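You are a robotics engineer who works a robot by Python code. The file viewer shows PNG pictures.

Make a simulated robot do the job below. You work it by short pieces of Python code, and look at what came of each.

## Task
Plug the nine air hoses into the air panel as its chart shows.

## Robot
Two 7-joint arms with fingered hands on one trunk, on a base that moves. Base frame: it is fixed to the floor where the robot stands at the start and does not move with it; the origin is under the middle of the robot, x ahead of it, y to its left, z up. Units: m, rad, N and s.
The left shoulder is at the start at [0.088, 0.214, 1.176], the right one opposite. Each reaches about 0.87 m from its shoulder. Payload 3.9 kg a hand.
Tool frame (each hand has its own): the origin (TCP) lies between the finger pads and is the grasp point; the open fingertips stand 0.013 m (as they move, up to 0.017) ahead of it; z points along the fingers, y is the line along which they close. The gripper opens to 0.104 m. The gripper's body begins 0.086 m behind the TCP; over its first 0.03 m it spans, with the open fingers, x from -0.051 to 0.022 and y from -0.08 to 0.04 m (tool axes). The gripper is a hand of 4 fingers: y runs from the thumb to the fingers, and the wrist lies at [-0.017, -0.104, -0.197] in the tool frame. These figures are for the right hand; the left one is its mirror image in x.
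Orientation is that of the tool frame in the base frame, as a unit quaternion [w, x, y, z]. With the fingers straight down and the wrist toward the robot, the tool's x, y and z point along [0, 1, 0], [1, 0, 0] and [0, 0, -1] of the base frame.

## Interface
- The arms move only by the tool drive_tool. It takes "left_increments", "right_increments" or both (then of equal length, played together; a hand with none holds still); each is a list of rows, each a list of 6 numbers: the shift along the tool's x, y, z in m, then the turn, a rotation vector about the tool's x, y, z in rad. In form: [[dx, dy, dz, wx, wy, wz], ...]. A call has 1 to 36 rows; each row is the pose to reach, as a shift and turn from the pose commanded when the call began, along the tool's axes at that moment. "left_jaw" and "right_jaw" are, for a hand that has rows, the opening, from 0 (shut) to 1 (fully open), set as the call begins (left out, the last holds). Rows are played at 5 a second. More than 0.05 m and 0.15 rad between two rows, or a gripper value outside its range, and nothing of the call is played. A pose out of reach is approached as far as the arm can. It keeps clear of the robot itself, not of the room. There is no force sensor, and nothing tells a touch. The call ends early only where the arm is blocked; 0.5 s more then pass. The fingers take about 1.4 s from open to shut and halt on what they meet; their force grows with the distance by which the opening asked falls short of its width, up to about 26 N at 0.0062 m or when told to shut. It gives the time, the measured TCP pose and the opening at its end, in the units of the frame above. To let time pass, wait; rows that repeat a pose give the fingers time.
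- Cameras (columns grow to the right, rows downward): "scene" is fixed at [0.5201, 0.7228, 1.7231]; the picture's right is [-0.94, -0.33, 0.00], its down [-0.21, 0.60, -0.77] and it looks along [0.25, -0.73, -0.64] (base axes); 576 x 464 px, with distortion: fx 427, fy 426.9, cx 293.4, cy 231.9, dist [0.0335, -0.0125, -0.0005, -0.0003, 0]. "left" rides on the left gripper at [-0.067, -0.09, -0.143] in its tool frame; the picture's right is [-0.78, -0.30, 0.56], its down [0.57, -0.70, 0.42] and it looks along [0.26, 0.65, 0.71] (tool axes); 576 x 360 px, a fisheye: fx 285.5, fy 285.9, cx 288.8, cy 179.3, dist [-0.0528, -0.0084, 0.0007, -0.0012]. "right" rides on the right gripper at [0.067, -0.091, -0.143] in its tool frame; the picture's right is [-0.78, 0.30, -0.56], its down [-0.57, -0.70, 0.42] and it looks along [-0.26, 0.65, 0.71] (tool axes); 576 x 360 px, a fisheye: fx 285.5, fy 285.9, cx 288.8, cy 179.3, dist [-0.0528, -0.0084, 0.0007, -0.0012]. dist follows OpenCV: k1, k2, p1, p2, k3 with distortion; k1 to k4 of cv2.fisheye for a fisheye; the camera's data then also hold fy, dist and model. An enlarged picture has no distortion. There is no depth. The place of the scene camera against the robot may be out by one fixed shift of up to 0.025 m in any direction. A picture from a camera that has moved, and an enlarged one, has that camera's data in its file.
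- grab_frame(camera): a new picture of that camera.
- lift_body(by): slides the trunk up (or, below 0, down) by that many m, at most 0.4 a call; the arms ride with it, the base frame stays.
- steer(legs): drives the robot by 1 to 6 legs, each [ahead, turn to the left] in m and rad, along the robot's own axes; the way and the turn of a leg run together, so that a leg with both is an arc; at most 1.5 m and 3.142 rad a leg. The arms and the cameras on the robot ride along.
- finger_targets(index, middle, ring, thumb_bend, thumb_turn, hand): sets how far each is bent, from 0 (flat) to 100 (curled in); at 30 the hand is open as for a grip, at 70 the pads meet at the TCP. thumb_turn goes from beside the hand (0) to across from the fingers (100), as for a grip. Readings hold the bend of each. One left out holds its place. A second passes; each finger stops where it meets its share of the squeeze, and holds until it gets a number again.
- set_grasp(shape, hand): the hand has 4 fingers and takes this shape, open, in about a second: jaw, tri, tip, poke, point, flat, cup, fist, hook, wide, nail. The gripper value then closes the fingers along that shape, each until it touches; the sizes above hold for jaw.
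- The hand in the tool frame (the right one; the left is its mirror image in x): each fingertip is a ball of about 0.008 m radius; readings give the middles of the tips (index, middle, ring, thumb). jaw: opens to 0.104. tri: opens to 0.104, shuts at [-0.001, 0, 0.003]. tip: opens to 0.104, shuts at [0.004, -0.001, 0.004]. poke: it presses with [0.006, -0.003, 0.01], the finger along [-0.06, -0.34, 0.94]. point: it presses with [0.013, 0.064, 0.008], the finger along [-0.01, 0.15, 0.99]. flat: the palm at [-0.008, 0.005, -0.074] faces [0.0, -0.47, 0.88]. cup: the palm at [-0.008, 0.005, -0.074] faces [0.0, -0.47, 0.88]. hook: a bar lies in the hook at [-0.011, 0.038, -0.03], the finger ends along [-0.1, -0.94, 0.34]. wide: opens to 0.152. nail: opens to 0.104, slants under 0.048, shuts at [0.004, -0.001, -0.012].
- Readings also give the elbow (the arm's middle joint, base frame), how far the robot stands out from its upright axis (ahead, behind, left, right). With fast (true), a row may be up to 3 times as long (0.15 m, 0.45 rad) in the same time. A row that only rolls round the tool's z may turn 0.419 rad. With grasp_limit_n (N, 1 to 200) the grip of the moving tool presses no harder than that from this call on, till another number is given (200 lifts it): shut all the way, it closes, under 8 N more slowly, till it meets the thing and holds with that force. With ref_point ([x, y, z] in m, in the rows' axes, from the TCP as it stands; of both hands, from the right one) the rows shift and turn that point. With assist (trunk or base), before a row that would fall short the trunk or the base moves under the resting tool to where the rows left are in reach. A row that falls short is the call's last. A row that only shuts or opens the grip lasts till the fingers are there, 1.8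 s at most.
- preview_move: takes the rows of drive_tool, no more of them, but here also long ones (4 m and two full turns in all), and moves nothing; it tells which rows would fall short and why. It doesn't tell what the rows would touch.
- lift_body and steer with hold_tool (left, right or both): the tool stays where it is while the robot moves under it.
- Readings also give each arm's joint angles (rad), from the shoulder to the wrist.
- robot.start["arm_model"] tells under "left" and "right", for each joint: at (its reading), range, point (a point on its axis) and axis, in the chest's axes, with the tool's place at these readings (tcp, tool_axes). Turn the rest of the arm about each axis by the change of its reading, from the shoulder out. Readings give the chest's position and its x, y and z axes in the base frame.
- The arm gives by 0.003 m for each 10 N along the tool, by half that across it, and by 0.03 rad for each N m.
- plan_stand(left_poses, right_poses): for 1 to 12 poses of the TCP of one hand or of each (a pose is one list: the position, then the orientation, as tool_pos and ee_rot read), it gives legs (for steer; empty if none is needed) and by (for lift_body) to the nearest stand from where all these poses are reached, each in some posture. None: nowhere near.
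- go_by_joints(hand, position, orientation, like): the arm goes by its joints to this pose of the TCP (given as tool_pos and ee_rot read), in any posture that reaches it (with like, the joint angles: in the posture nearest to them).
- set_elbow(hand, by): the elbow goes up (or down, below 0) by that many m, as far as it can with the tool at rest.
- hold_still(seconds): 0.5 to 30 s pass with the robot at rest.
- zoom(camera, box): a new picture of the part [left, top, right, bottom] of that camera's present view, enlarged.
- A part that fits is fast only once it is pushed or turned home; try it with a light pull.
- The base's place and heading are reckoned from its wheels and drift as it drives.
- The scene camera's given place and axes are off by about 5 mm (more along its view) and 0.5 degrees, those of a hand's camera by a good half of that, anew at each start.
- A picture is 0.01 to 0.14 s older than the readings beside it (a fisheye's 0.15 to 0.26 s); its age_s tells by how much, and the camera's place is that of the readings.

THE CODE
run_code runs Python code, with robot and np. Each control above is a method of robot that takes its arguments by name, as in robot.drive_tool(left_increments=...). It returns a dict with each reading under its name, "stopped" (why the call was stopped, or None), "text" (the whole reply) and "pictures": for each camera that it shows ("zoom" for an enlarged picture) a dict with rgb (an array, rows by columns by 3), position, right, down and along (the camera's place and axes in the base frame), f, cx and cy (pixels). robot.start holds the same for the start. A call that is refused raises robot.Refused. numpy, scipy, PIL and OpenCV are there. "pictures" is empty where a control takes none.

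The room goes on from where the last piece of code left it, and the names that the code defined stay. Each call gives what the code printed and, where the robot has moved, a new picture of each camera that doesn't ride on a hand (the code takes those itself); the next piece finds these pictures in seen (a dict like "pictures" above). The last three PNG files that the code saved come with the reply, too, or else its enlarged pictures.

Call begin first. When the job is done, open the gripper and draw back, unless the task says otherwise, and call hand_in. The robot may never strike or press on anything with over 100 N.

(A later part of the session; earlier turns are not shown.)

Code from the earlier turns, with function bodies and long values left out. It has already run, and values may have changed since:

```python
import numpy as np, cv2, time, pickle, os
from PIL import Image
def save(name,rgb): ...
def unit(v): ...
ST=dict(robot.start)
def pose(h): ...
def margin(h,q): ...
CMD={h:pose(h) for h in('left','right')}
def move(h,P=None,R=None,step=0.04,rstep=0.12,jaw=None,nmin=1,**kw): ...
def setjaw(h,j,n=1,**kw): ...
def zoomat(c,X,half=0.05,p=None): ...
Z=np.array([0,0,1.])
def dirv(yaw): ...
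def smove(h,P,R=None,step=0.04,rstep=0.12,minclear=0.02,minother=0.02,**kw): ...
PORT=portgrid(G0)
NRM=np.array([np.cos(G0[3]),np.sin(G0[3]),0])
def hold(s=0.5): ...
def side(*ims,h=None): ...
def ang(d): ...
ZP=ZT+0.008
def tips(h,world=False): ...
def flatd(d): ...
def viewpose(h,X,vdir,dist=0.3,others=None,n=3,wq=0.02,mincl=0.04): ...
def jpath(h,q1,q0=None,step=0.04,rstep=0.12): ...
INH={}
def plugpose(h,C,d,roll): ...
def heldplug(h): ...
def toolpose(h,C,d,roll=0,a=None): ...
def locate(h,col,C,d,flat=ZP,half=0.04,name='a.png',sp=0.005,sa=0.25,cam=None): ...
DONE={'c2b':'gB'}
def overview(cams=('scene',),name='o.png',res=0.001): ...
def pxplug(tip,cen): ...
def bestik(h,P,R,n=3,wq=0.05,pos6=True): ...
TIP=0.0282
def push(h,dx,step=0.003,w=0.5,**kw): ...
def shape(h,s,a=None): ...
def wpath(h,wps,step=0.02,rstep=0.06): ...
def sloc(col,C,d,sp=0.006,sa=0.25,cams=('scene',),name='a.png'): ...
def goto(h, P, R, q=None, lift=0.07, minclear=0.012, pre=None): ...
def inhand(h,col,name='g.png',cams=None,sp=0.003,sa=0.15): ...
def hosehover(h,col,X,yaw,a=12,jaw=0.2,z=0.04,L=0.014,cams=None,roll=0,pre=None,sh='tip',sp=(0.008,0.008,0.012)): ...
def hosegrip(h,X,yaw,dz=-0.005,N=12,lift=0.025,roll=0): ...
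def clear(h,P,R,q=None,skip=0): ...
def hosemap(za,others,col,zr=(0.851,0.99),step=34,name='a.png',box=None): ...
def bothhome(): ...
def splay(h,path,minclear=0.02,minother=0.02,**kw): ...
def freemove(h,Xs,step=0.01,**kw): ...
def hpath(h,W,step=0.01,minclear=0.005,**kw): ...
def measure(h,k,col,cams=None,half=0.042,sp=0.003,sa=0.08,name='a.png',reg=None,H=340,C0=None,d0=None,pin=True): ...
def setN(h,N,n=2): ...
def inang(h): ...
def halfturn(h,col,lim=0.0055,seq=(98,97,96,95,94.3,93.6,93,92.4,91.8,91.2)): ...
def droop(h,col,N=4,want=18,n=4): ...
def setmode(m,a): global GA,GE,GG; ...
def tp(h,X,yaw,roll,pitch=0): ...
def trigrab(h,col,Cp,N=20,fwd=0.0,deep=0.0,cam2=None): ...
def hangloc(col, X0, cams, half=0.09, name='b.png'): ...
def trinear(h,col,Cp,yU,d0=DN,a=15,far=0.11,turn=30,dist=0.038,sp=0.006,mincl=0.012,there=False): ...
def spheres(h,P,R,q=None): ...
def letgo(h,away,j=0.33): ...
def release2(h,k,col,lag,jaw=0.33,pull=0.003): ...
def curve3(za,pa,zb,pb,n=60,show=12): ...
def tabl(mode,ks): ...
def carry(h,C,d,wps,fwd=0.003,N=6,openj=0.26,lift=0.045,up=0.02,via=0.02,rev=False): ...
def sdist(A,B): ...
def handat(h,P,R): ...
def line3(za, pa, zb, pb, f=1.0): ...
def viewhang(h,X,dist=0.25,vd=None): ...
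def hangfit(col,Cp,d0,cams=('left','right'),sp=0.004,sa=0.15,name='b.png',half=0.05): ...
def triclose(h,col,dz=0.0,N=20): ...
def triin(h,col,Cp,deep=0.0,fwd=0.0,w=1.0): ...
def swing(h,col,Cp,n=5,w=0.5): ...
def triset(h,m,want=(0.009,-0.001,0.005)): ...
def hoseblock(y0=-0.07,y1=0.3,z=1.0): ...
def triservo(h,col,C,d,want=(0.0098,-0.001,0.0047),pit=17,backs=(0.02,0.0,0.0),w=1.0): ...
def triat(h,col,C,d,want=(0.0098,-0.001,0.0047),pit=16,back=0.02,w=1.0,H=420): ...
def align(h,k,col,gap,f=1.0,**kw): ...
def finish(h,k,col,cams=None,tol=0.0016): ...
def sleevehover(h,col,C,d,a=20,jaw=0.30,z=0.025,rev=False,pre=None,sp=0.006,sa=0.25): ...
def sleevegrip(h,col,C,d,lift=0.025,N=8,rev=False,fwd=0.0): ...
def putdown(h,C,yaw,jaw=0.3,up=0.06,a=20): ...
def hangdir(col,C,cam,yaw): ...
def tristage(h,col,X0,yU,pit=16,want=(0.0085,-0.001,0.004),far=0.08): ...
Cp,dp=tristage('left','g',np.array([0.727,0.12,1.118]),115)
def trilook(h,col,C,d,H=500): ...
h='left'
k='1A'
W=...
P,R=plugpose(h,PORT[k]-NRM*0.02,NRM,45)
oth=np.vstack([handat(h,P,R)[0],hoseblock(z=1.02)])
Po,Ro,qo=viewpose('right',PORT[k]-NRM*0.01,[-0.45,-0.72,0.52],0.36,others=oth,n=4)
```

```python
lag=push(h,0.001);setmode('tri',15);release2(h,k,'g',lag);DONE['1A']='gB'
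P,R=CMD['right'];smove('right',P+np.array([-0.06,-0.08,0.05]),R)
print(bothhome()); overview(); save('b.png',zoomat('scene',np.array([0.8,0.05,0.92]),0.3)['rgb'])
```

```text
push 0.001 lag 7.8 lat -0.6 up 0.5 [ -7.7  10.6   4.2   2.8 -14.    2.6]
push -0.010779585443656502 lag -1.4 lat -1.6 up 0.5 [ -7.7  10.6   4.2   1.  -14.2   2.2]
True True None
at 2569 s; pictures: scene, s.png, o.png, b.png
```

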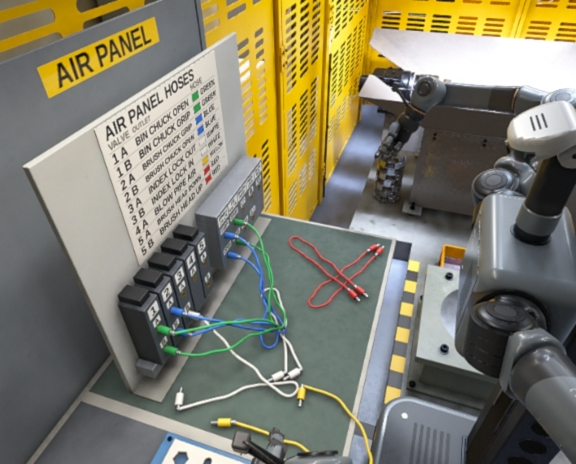

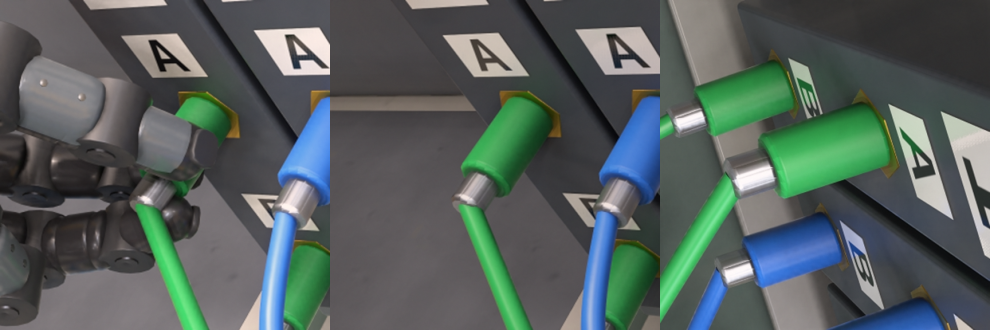

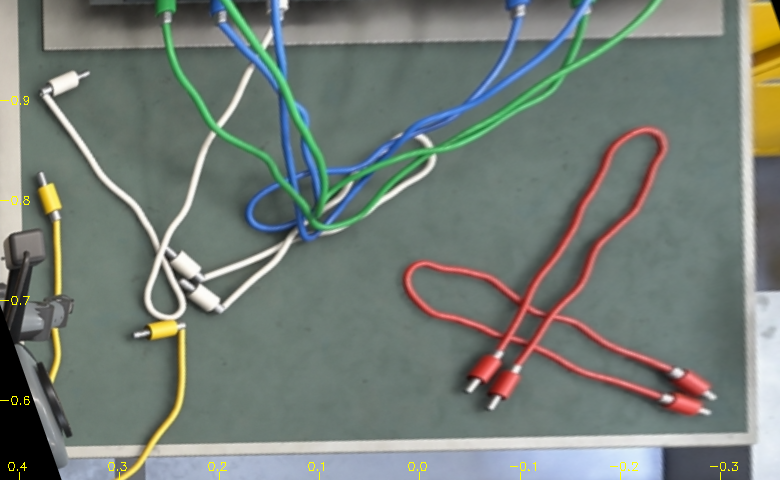

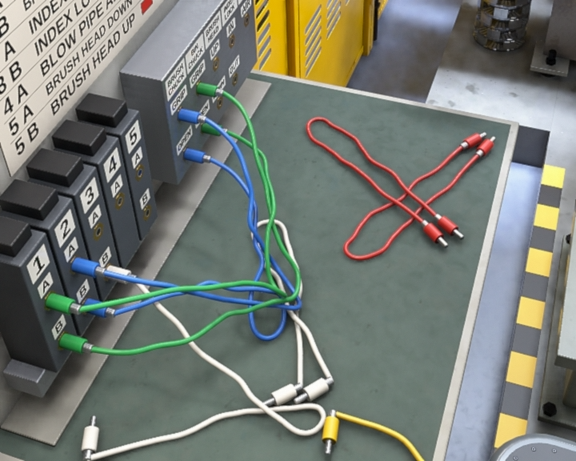

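```python
A1,dA1=sloc('r',*pxplug((468,391),(484,368)),name=None);A2,dA2=sloc('r',*pxplug((492,408),(505,385)),name=None)
def hp(h,X,yaw,a,roll=0,sh='tip'):
    setmode(sh,a);P,R=toolpose(h,np.array(X,float),dirv(yaw),roll);q=bestik(h,P,R,n=2)
    return None if q is None else (spheres(h,P,R,q),round(margin(h,q),2),round(clear(h,P,R,q,8)[0],3))
print(hp('left',A1,-38,15)[1:])
for PL,yl in (((0.66,-0.02,0.93),-50),((0.69,0.02,0.93),-60)):
  dd=unit(np.array([0.87,-0.22,0])-np.r_[PL[:2],0]);XR=np.r_[PL[:2],0.89]+dd*0.125
  for ro in (0,20):
    L=hp('left',PL,yl,15,ro)
    for yr in (110,130):
      Rr=hp('right',XR,yr,28);print(PL,ro,yr,L[1:],None if Rr is None else (Rr[1:],round(sdist(L[0],Rr[0]),3)))
```

```text
plug [ 0.6296 -0.0638  0.86  ] (141.5, 0.2) score 46.2
plug [ 0.614  -0.0831  0.86  ] (147.5, 0.5) score 39.9
(0.52, 0.048)
(0.66, -0.02, 0.93) 0 110 (0.49, 0.118) ((0.46, 0.076), 0.017)
(0.66, -0.02, 0.93) 0 130 (0.49, 0.118) ((0.07, 0.076), 0.039)
(0.66, -0.02, 0.93) 20 110 (0.48, 0.13) ((0.46, 0.076), 0.039)
(0.66, -0.02, 0.93) 20 130 (0.48, 0.13) ((0.07, 0.076), 0.061)
(0.69, 0.02, 0.93) 0 110 (0.37, 0.118) ((0.51, 0.076), 0.027)
(0.69, 0.02, 0.93) 0 130 (0.37, 0.118) ((0.13, 0.076), 0.053)
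(0.69, 0.02, 0.93) 20 110 (0.46, 0.13) ((0.51, 0.076), 0.049)
(0.69, 0.02, 0.93) 20 130 (0.46, 0.13) ((0.13, 0.076), 0.071)
at 2569 s; pictures: 4099_zoom.png, 4101_zoom.png
```

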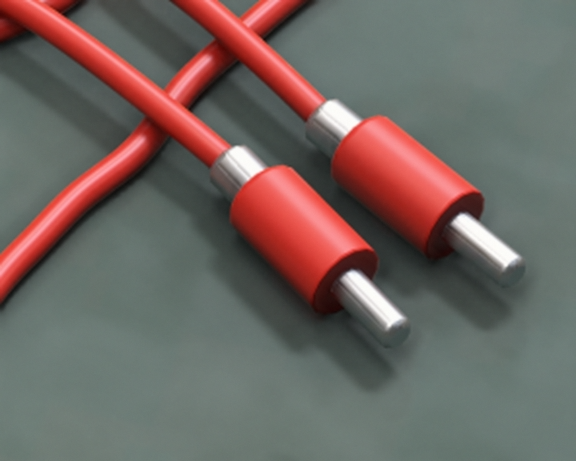

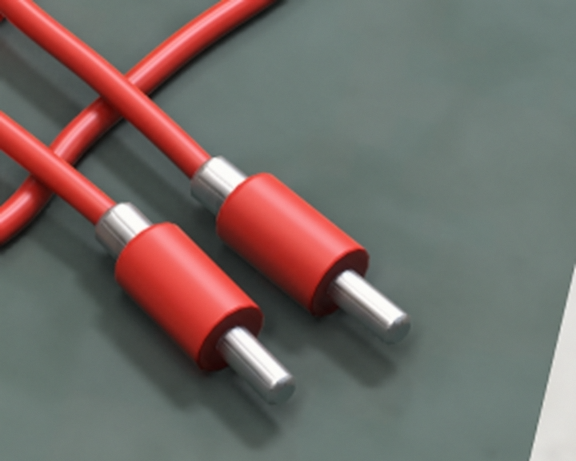

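```python
h='left';shape(h,'tip',12);setjaw(h,0.10);P,R=toolpose(h,A1+flatd(dA1)*0.022,-flatd(dA1),0)
print(goto(h,P+Z*0.03,R,minclear=0.006));hold();print(tips(h)*1e3)
C,d,_=locate(h,'r',A1,dA1,sp=0.003,sa=0.1,half=0.06)
```

```text
True
[[ -7.7  11.5   4.4]
 [  0.2 -14.4   2.8]]
plug [ 0.6314 -0.0635  0.86  ] (141.8, -0.3) score 44.9
at 2579 s; pictures: scene, a.png
```

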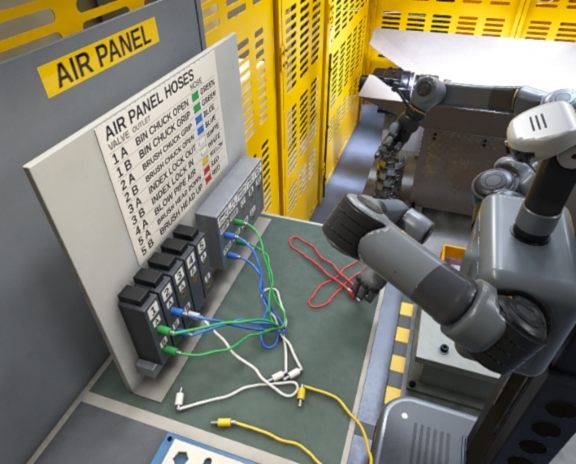

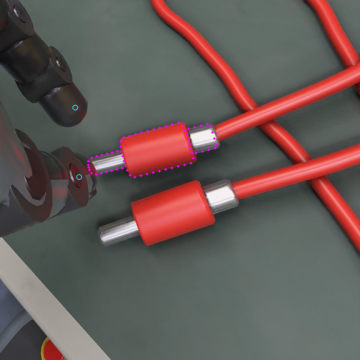

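```python
d=flatd(d);nl=np.cross(d,Z);print(ang(nl));setjaw(h,0.24)
X=C+nl*0.008;P,R=toolpose(h,X,-d,0);Ps=P+d*0.022
move(h,Ps+Z*0.018,R,step=0.01);move(h,Ps+Z*0.003,R,step=0.005);hold();z1=zoomat(h,C,0.05)
move(h,P-d*0.004+Z*0.002,R,step=0.004);hold();z2=zoomat(h,C,0.05)
save('a.png',side(z1['rgb'],z2['rgb'],zoomat('right',C,0.06)['rgb'],h=400));print(tips(h,True))
```

```text
(51.8, -0.0)
[[ 0.6505 -0.045   0.8627]
 [ 0.6255 -0.0775  0.8619]]
at 2584 s; pictures: scene, a.png
```

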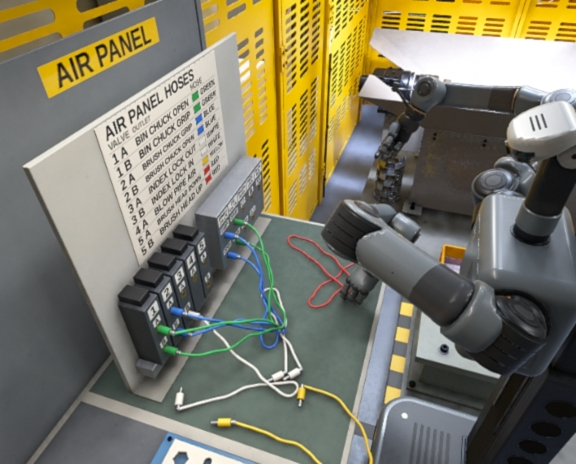

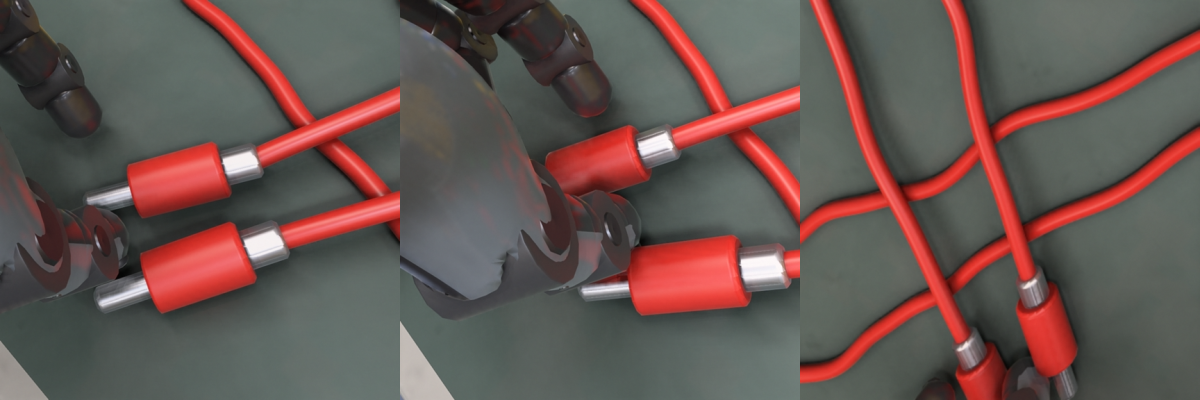

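```python
C1,d1,_=locate(h,'r',C+nl*0.003,d,sp=0.003,sa=0.1,half=0.05)
P,R=toolpose(h,np.r_[C1[:2],ZP]+nl*0.002-d*0.003,-d,0)
move(h,P+Z*0.002,R,step=0.004);move(h,P-Z*0.0005,R);hold();print(tips(h,True)[:,2])
setjaw(h,0.0,grasp_limit_n=8);hold();P1,R1=pose(h);INH[h]=(R1.T@(np.r_[C1[:2],ZP]+nl*0.002-P1),R1.T@d)
move(h,P+Z*0.02,R,step=0.006);hold();inhand(h,'r',sa=0.3)
```

```text
plug [ 0.6364 -0.0615  0.86  ] (139.6, 0.2) score 21.3
[0.8616 0.861 ]
inhand [-0.6 -1.6  5.5] [ 0.91  0.14 -0.39] score 25 tips [ -7.8  10.4   4.8   0.1 -16.2   3.5]
at 2590 s; pictures: scene, a.png, g.png
```

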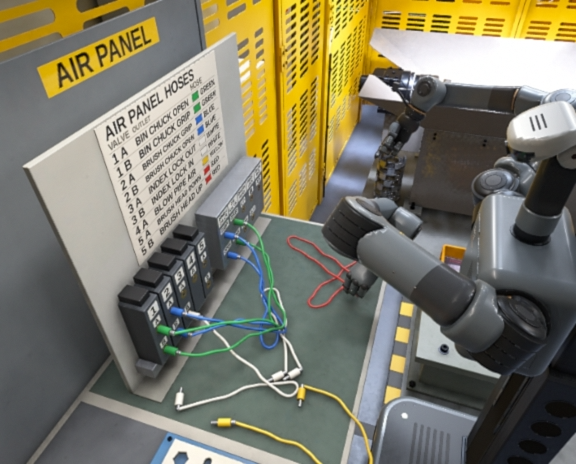

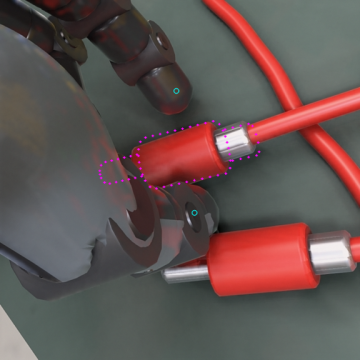

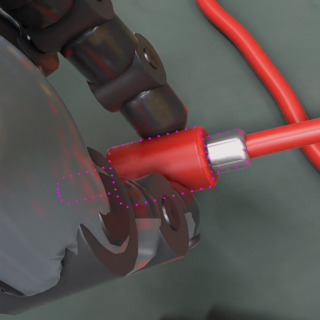

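```python
print(hpath('left',[((0.645,-0.045,0.91),-42,5,0),((0.675,0.005,0.94),-58,20,0)],step=0.008));hold();inhand('left','r',sa=0.3)
X=np.array([0.745,-0.075,0.89]);zl=zoomat('left',X,0.11);zr=zoomat('right',X,0.12);zs_=zoomat('scene',X,0.12)
G=hosemap(zl,[zr,zs_],'r',zr=(0.851,0.95),step=30);a=np.array(Image.open('a.png'));save('a.png',side(a,zr['rgb'],zs_['rgb'],h=430));print(heldplug('left'))
```

```text
moved True
True
inhand [-2.1 -1.5  4.2] [ 0.91  0.15 -0.39] score 24 tips [ -7.8  10.4   4.8   0.1 -16.2   3.5]
0(859,-215,853) 1(809,-210,853)
(array([0.6713, 0.0057, 0.9384]), array([-0.5258,  0.8239,  0.2115]))
at 2594 s; pictures: scene, g.png, a.png
```

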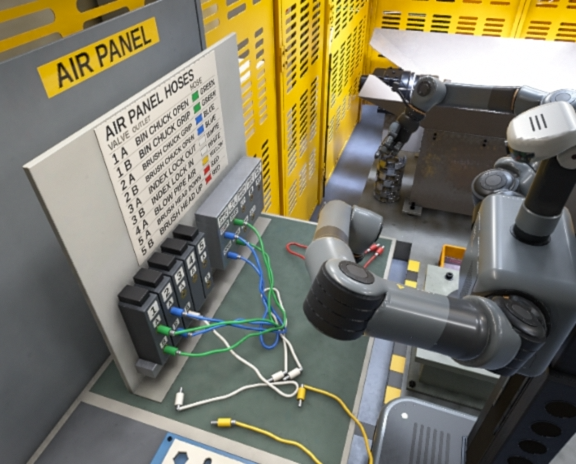

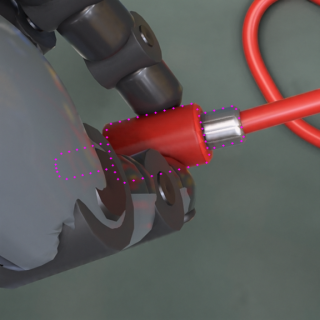

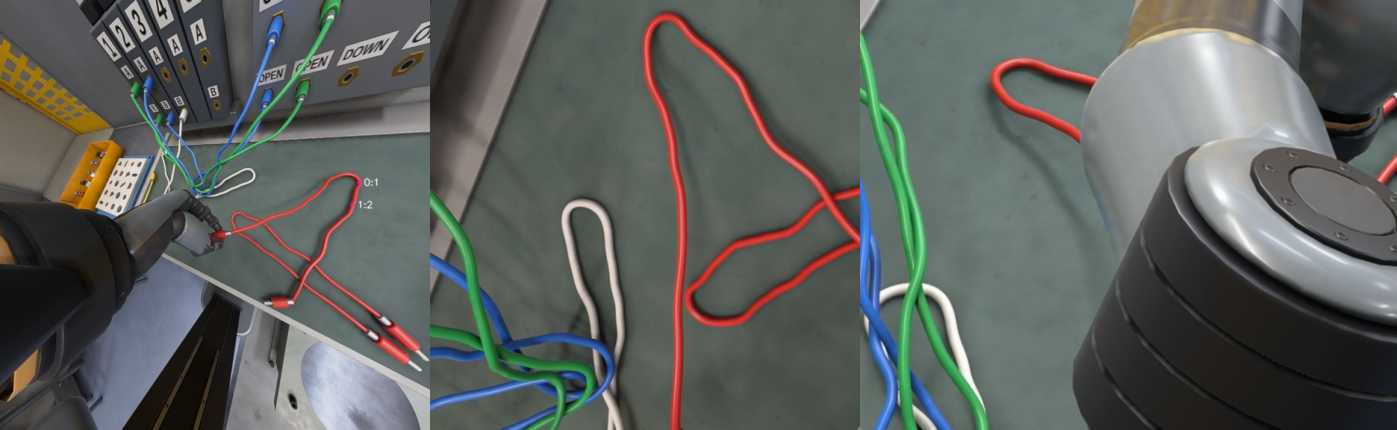

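```python
X=np.array([0.74,-0.07,0.895]);zl=zoomat('left',X,0.075);zr=zoomat('right',X,0.10);print(zl['position'],zr['position'])
G=hosemap(zl,[zr],'r',zr=(0.851,0.95),step=36);a=np.array(Image.open('a.png'));save('a.png',side(a,zr['rgb'],h=500))
```

```text
[ 0.6798 -0.0494  1.117 ] [ 0.6556 -0.5425  1.239 ]
0(728,-57,853) 1(677,-165,855) 2(839,-160,864) 3(716,-142,930) 4(786,-128,881) 5(710,-44,889) 6(825,-154,867) 7(727,-65,908) 8(740,-80,899) 9(749,-93,895) 10(761,-108,891) 11(774,-120,883) 12(651,-130,856) 13(695,-155,898) 14(811,-146,871) 15(744,-181,856) 16(682,-156,858) 17(801,-138,872) 18(664,-160,857) 19(739,-148,936) 20(696,-112,855) 21(685,-144,863) 22(687,-133,861) 23(864,-176,854) 24(657,-118,857) 25(704,-102,855) 26(712,-91,855) 27(662,-105,858) 28(690,-123,857) 29(722,-79,855) 30(667,-87,860) 31(674,-70,856) 32(679,-57,859) 33(713,7,853) 34(684,-42,865) 35(707,-151,909) 36(738,-4,864) 37(691,-18,857) 38(731,-42,868) 39(732,-27,872) 40(670,-169,863) 41(704,-29,876)
at 2594 s; pictures: a.png
```

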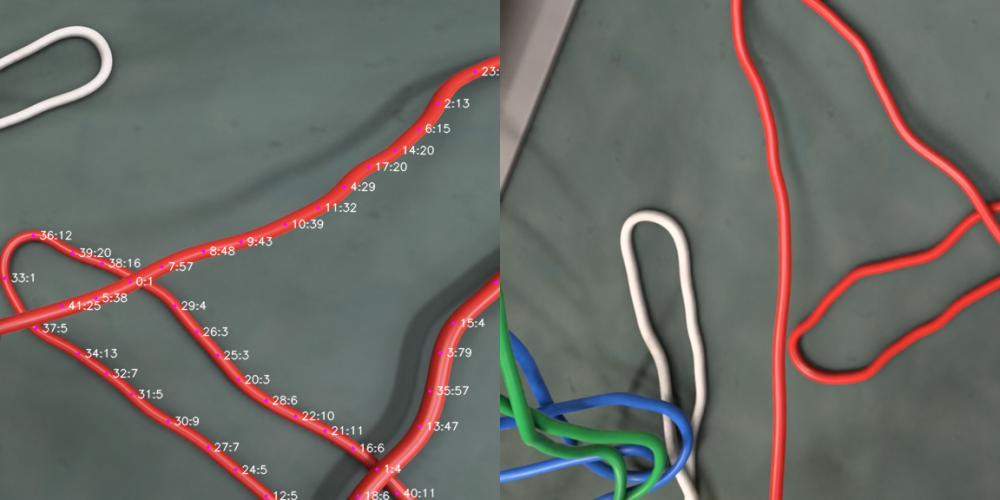

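```python
X=np.array([0.745,-0.087,0.897])
X1,d1=hosehover('right','r',X,117,a=26,jaw=0.2,z=0.035,cams=['right','left'],sp=(0.003,0.003,0.003))
```

```text
hose [ 0.745  -0.087   0.8935] (127.3, 26.6) score 0.9
at 2599 s; pictures: scene, a.png
```

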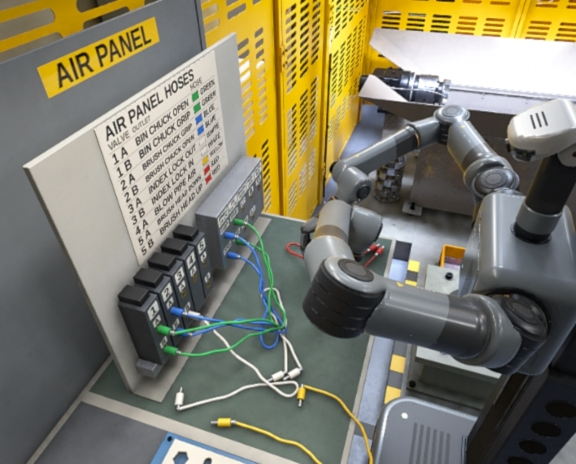

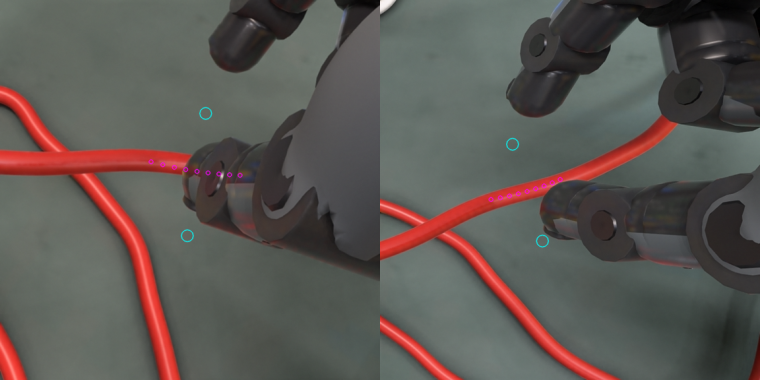

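```python
setmode('tip',26);hosegrip('right',X1,120,dz=-0.006,N=14,lift=0.012);z1=zoomat('left',X1+Z*0.01,0.05);z2=zoomat('right',X1+Z*0.01,0.05)
save('a.png',side(z1['rgb'],z2['rgb'],h=350))
```

```text
tips [ 6.6  0.3  3.1 -0.8 -3.7  2.8]
at 2604 s; pictures: scene, a.png
```

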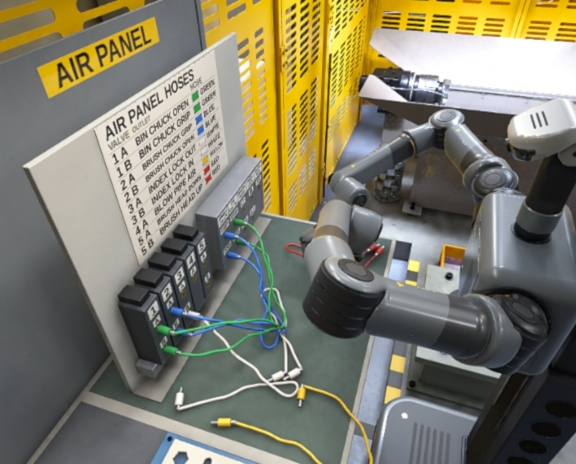

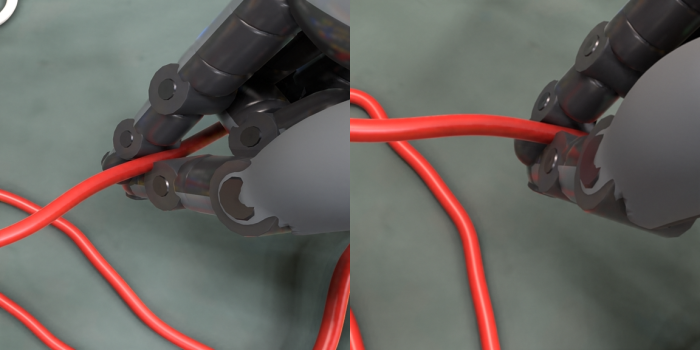

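```python
code='''
def leave(h,dz,away,jaw=0.33):
    P,R=CMD[h];a=smove(h,P-Z*dz,R,step=0.012,minclear=0.003,minother=0.008);hold();setjaw(h,jaw);hold();P,R=CMD[h];away=np.array(away)
    return a,smove(h,P+Z*0.04+away*0.15,R,step=0.015,minclear=0.003,minother=0.008),smove(h,P+Z*0.10+away,R,minother=0.008)
'''
open('/workdir/lib49.py','a').write(code);exec(code)
print(leave('left',0.055,(-0.02,0.24,0.04)))
print(hpath('right',[((0.73,-0.06,0.99),110,0,0),((0.73,-0.02,1.09),98,15,0),((0.745,0.02,1.19),92,28,0)],step=0.015));hold(2)
Cp=hangloc('r',np.array([0.735,0.10,1.12]),['right','scene'],half=0.09)
overview()
```

```text
(True, True, True)
moved True
True
hang [0.7251 0.1049 1.1296] [0.0007 0.0007]
at 2619 s; pictures: scene, b.png, o.png
```

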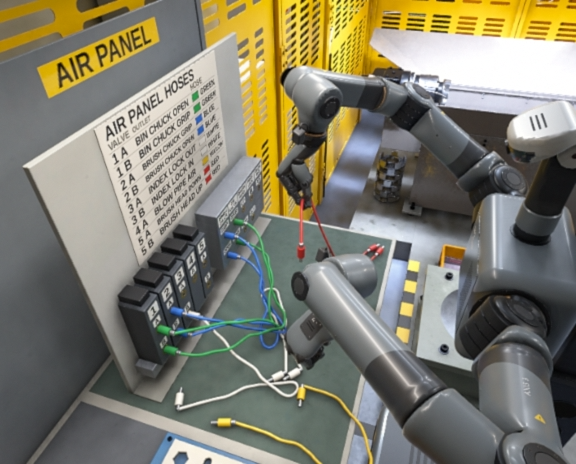

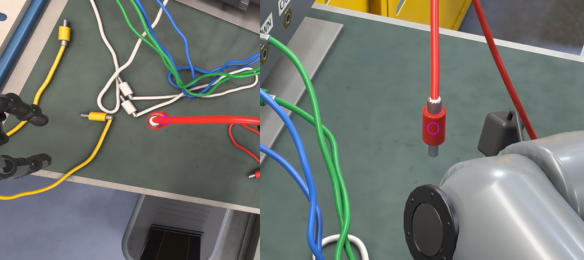

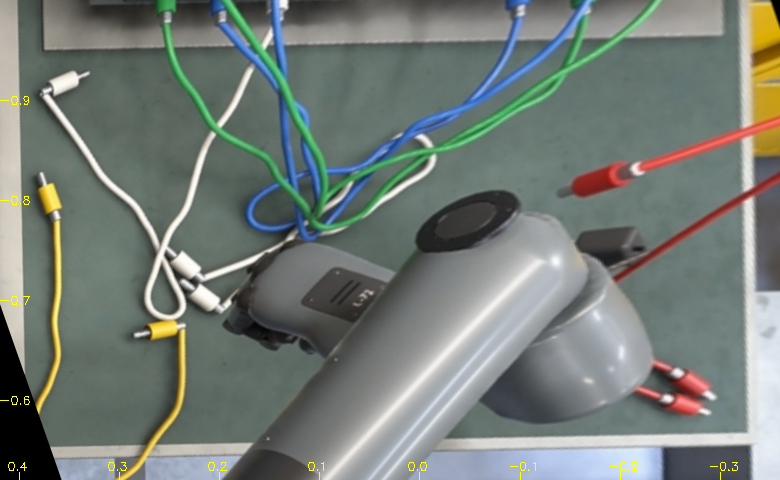

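```python
Cp,dp=tristage('left','r',Cp,115,pit=14,want=(0.006,-0.001,0.006))
if Cp is not None: setjaw('left',0.23);hold(1);trilook('left','r',Cp,dp,576)
```

```text
hang [0.7251 0.1047 1.1317] [0.0005 0.0005]
 dir [0.7255 0.107  1.142 ] [-0.05  0.02 -1.  ] 55
 dir [0.7248 0.1075 1.1478] [-0.12  0.17 -0.98] 58
 own [0.7226 0.1065 1.1409] 57
 both [0.7244 0.1088 1.1417] 38
  in hand [-9.4 -3.9  2.2] [-0.95 -0.1   0.28] 39
  in hand [-4.5 -4.7  3.9] [-0.97  0.01  0.24] 56
  in hand [-8.8 -1.4  7.9] [-0.96 -0.08  0.26] 29 ray [0.31 0.48 0.82]
  in hand [-4.8 -4.6  4.1] [-0.97  0.01  0.23] 55 ray [-0.97  0.01  0.26]
at 2636 s; pictures: scene, b.png, a.png
```

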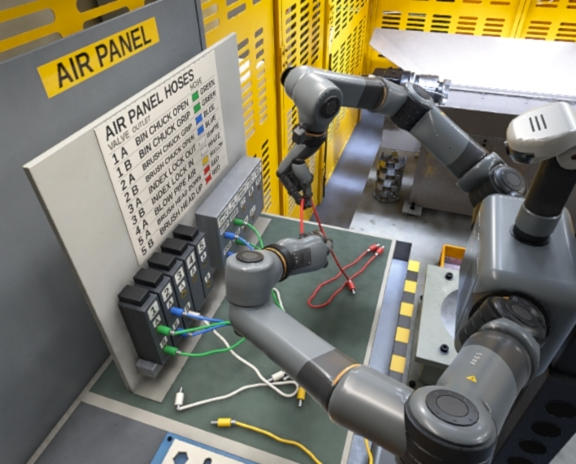

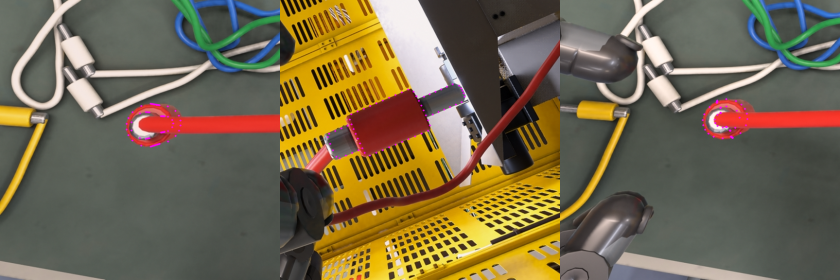

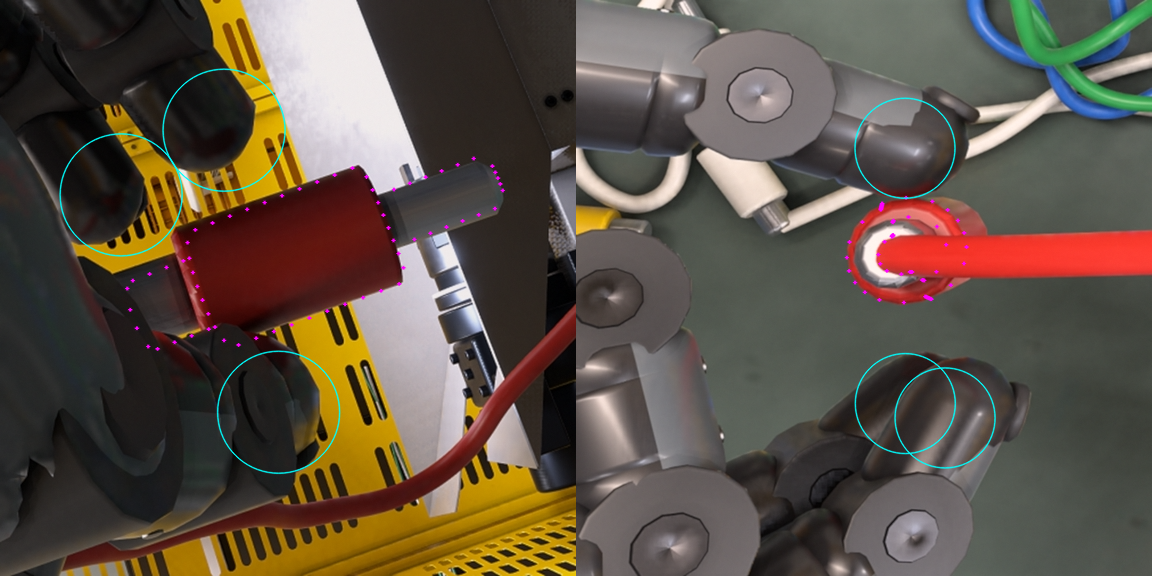

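```python
h='left';setjaw(h,0.3);dp=unit([-0.04,-0.01,-1.0]);Cp=Cp+np.array([0,0,-0.0025])+pose(h)[1]@np.array([0,-0.003,0.0])
triat(h,'r',Cp,dp,want=(0.006,-0.001,0.006),pit=14,back=0);setjaw(h,0.23);hold(1);trilook(h,'r',Cp,dp,576)
```

```text
in hand [-6.  -0.2  5.9] [-0.97 -0.03  0.25] 56
  in hand [-3.7 -0.4  7.2] [-0.98  0.03  0.21] 54
  in hand [-6.1 -0.2  5.8] [-0.97 -0.03  0.26] 53 ray [0.31 0.49 0.81]
  in hand [-2.9 -0.5  6.9] [-0.98  0.03  0.2 ] 54 ray [-1.   -0.02  0.06]
at 2641 s; pictures: scene, a.png
```

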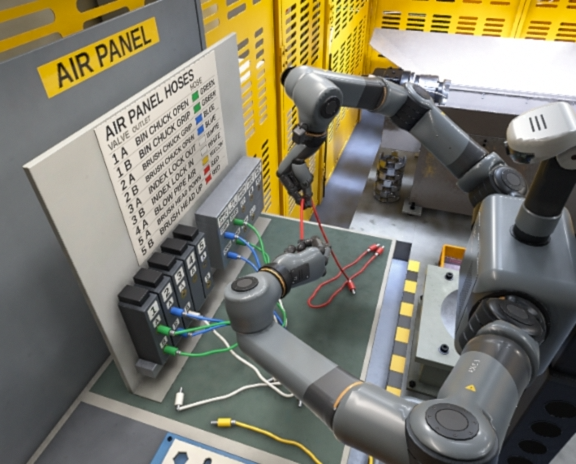

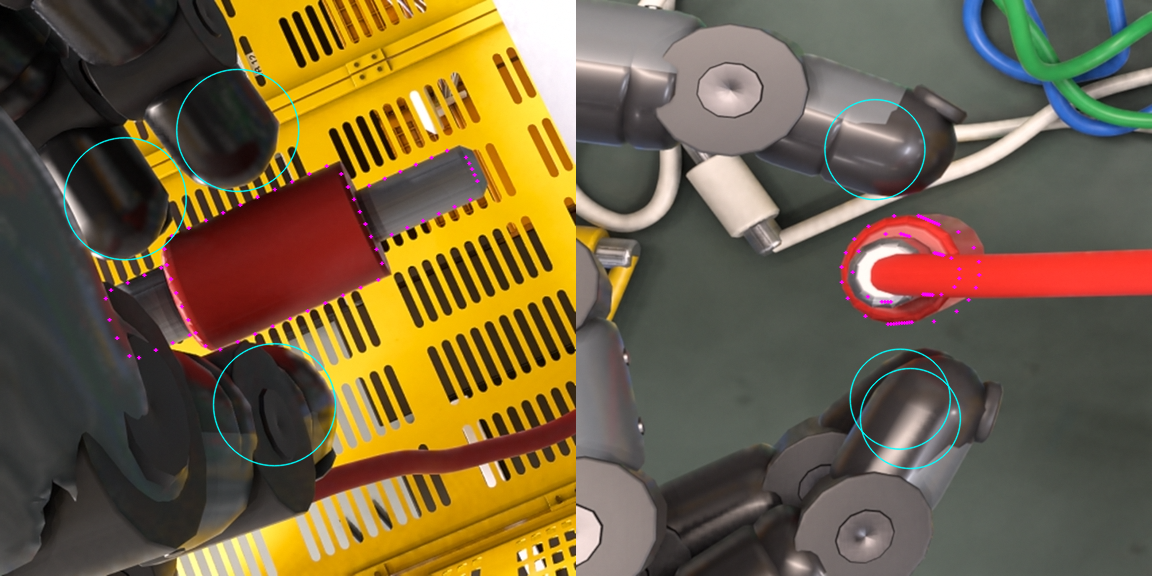

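```python
triclose('left','r',0.0012,N=20);hold(1.5);print(np.array(ST['left_fingertips'])[[0,1,3]]*1e3);trilook(h,'r',Cp,dp,400)
```

```text
w 0.0099 [[-7.8, 12.4, 4.2], [11.3, 8.9, 3.1], [1.0, -13.7, 2.5]]
inhand [-7.2 -0.5  0.6] [-0.98 -0.09  0.19] score 44 tips [ -7.8  12.4   4.2   1.  -13.7   2.5]
[[ -7.8  12.4   4.2]
 [ 11.3   7.8   4. ]
 [  1.  -13.7   2.5]]
  in hand [-6.5  0.9  3.6] [-0.96 -0.04  0.27] 44 ray [0.31 0.48 0.82]
  in hand [-7.2 -0.6  9.2] [-0.98 -0.03  0.21] 32 ray [-1.   -0.02  0.06]
at 2645 s; pictures: scene, g.png, a.png
```

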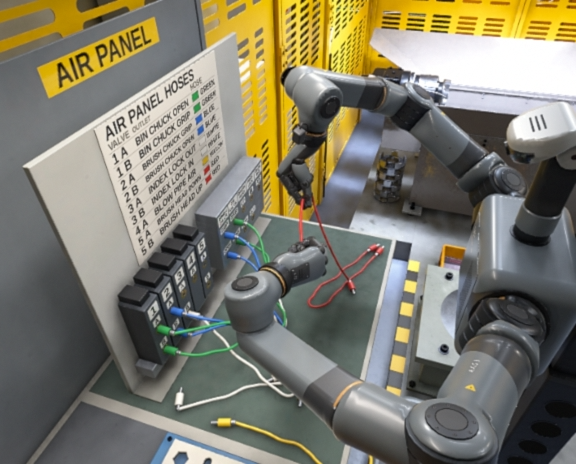

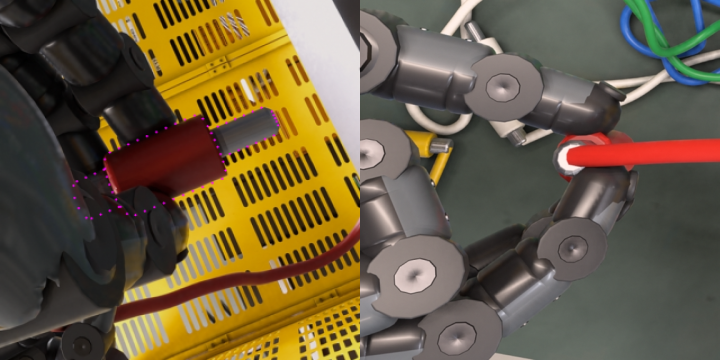

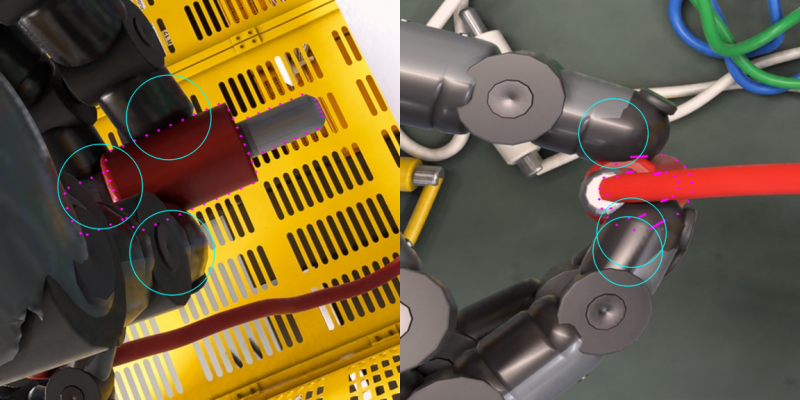

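```python
INH['left']=(np.array([-0.006,0.0,0.005]),unit([-0.92,-0.04,0.39]))
setmode('tip',12);print(letgo('right',(-0.02,-0.12,0.03)))
h='left';k='5B';setmode('tri',15)
for ro in (0,10,20,30,45):
    P,R=plugpose(h,PORT[k]-NRM*0.0125,NRM,ro);q=bestik(h,P,R);W=spheres(h,P,R,q);print(ro,round(margin(h,q),2),clear(h,P,R,q,2),clear(h,P,R,q,8),W[12].round(3))
```

```text
True
0 0.44 (0.0018645222159377334, (2, 12)) (0.0018645222159377334, (2, 12)) [0.96  0.004 1.119 0.02 ]
10 0.54 (0.011954994302841093, (2, 2)) (0.015133906844481824, (2, 12)) [0.959 0.035 1.133 0.02 ]
20 0.64 (0.008095207115612638, (2, 12)) (0.008095207115612638, (2, 12)) [0.959 0.069 1.142 0.02 ]
30 0.77 (0.009795908742610372, (2, 12)) (0.009795908742610372, (2, 12)) [0.958 0.103 1.145 0.02 ]
45 0.92 (0.0043772825689668005, (2, 12)) (0.0043772825689668005, (2, 12)) [0.957 0.153 1.138 0.02 ]
at 2651 s; pictures: scene
```

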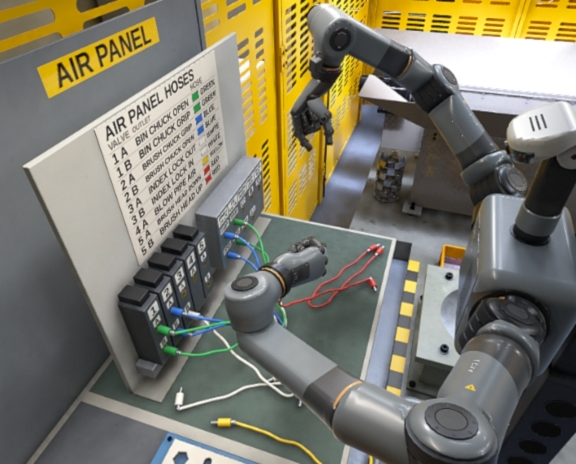

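```python
code='''
def approach(h,k,col,ro,via,vd,dist=0.36,blk=None,gapm=0.02):
    o='left' if h=='right' else 'right';setmode('tri',15)
    W=[plugpose(h,np.array(C_),NRM,r_) for C_,r_ in via]+[plugpose(h,PORT[k]-NRM*(gapm+0.025+TIP)+Z*0.015,NRM,ro),plugpose(h,PORT[k]-NRM*(gapm+TIP),NRM,ro)]
    if not splay(h,wpath(h,W,0.01,0.06),minclear=0.008,minother=0.015): return False
    hold();print((np.array(ST[h+'_fingertips'])[[0,1,3]]*1e3).ravel())
    P,R=plugpose(h,PORT[k]-NRM*0.02,NRM,ro);oth=np.vstack([handat(h,P,R)[0],hoseblock(z=1.02) if blk is None else blk])
    Po,Ro,qo=viewpose(o,PORT[k]-NRM*0.01,vd,dist,others=oth,n=4)
    if not splay(o,jpath(o,qo),minclear=0.015,minother=0.012): return False
    hold();measure(h,k,col,sp=0.004,sa=0.12,H=420);return True
'''
open('/workdir/lib49.py','a').write(code);exec(code)
print(approach(h,k,'r',12,[((0.79,0.10,1.11),35),((0.87,0.10,1.03),15)],[-0.5,-0.65,0.58],0.36))
```

```text
[ -7.8  12.4   4.2  11.3   7.8   4.    0.3 -14.    2.5]
view right cost 0.001 dir [-0.49 -0.65  0.58] dist 0.37 q [ 1.07  1.39 -0.92  1.84 -1.65  1.05 -1.9 ] P [ 0.826 -0.14   0.99 ]
 reg left [-0.9  0.9  0. ] q 0.53; reg right [ 2.  -0.6  1.1] q 0.50;
 tip gap 20.9 left -3.3 up -0.0 | yaw 0.5 pitch -5.9 | score 31 | inhand [-5.5 -0.6  3.2] [-0.88 -0.    0.48]
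True
at 2667 s; pictures: scene, a.png
```

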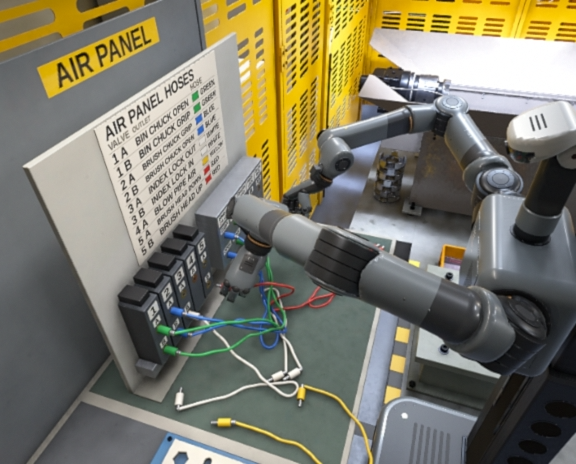

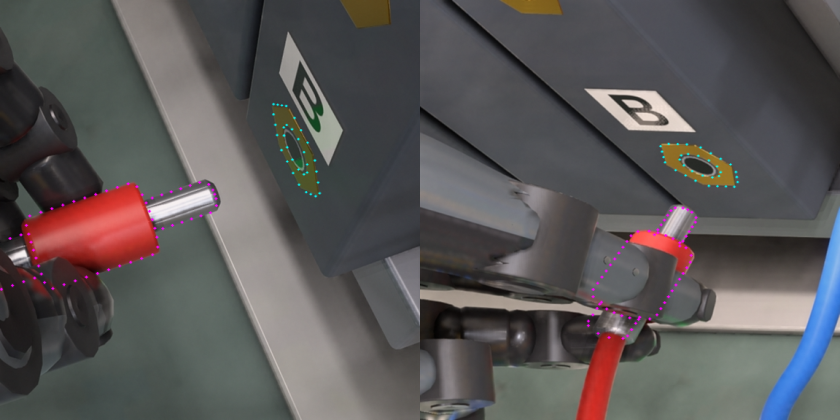

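```python
align(h,k,'r',0.007,f=0.8)
```

```text
clear 0.025 (2, 0) home 0.002 (2, 0)
 reg left [-0.4  1.2  0.3] q 0.54; reg right [1.8 0.1 1.7] q 0.47;
 tip gap 6.6 left 0.8 up -0.4 | yaw -0.6 pitch 0.8 | score 31 | inhand [-7.  -1.2  4.1] [-0.89 -0.02  0.45]
at 2669 s; pictures: scene, a.png
```

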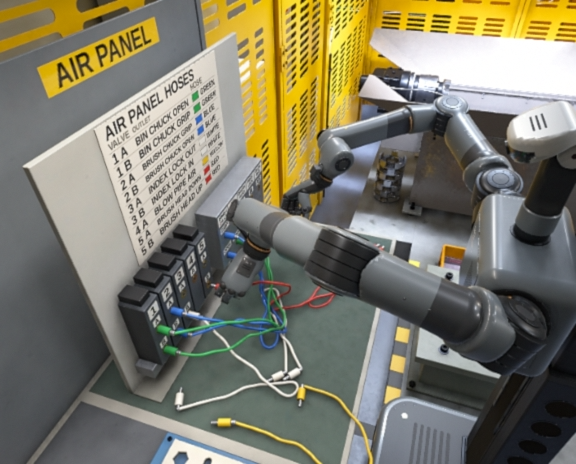

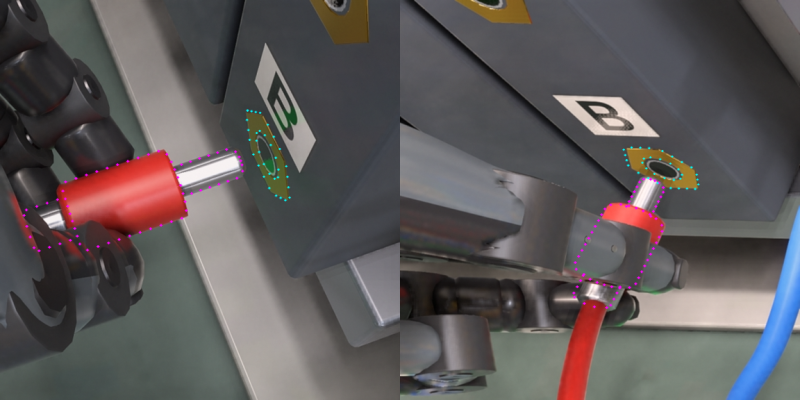

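```python
dep,lag=finish(h,k,'r')
```

```text
clear 0.022 (2, 0) home 0.002 (2, 0)
 reg left [-0.8  1.1  0.1] q 0.44; reg right [ 2.  -0.1  1.6] q 0.43;
 tip gap 3.3 left -0.5 up 0.2 | yaw -0.7 pitch 0.8 | score 32 | inhand [-6.5 -0.4  5.4] [-0.89 -0.02  0.45]
entered; lag 1.9 lat -2.0 up 0.2 [ -7.8  12.9   3.5   0.3 -14.    2.5]
 depth 3.3 of 15.7 | left 0.8 up -1.9 | yaw 2.3 pitch -7.4 | score 19
push 0.005 lag 2.9 lat -2.6 up -0.6 [ -7.8  12.9   3.5   0.3 -14.    2.5]
 depth 9.6 of 15.7 | left -1.4 up 2.0 | yaw -3.7 pitch 6.4 | score 21
push 0.005 lag 4.6 lat -2.8 up 0.3 [ -7.8  12.9   3.5   1.8 -13.1   1.9]
 depth 11.1 of 15.7 | left -0.9 up 1.3 | yaw -1.9 pitch 3.6 | score 19
push 0.005 lag 5.9 lat -1.4 up 1.3 [ -7.8  12.9   3.5   1.8 -13.1   1.9]
 depth 18.5 of 15.7 | left -0.5 up 0.6 | yaw -3.2 pitch 4.2 | score 18
at 2677 s; pictures: scene, b.png, a.png
```

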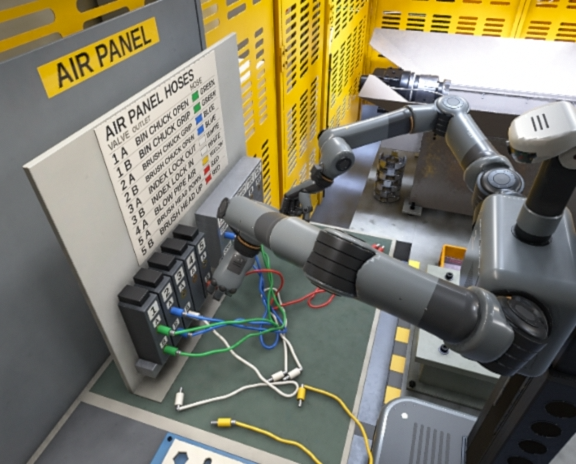

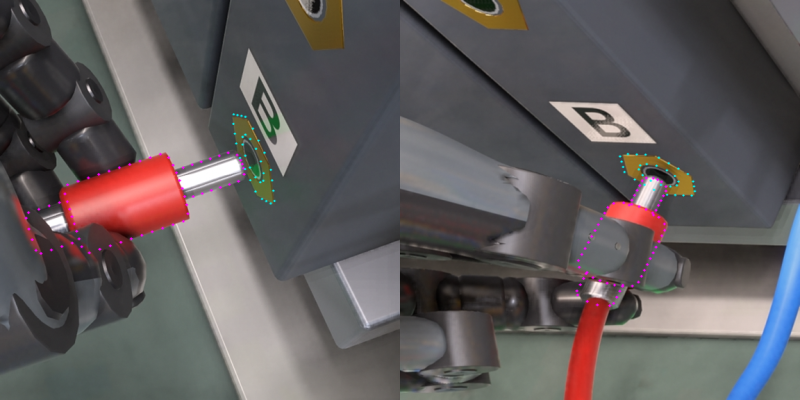

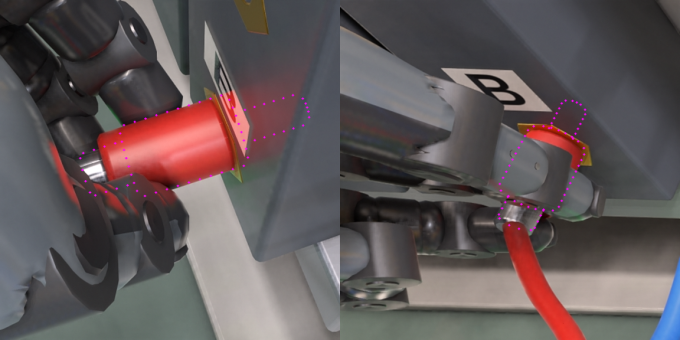

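```python
lag=push(h,0.001);setmode('tri',15);release2(h,k,'r',lag);DONE['5B']='rA'
P,R=CMD['left'];print(smove('left',P+np.array([-0.03,0.0,0.12]),R));P,R=CMD['right'];smove('right',P+np.array([-0.04,-0.05,0.08]),R)
print(bothhome()); overview(); save('b.png',zoomat('scene',np.array([0.78,-0.05,0.9]),0.27)['rgb'])
```

```text
push 0.001 lag 6.8 lat -1.4 up 1.3 [ -7.8  12.9   3.5   1.8 -13.1   1.9]
push -0.009799854645171222 lag -1.7 lat -2.4 up 1.7 [ -8.7  12.7   4.7   0.4 -12.7   2.2]
True
True True None
at 2696 s; pictures: scene, s.png, o.png, b.png
```

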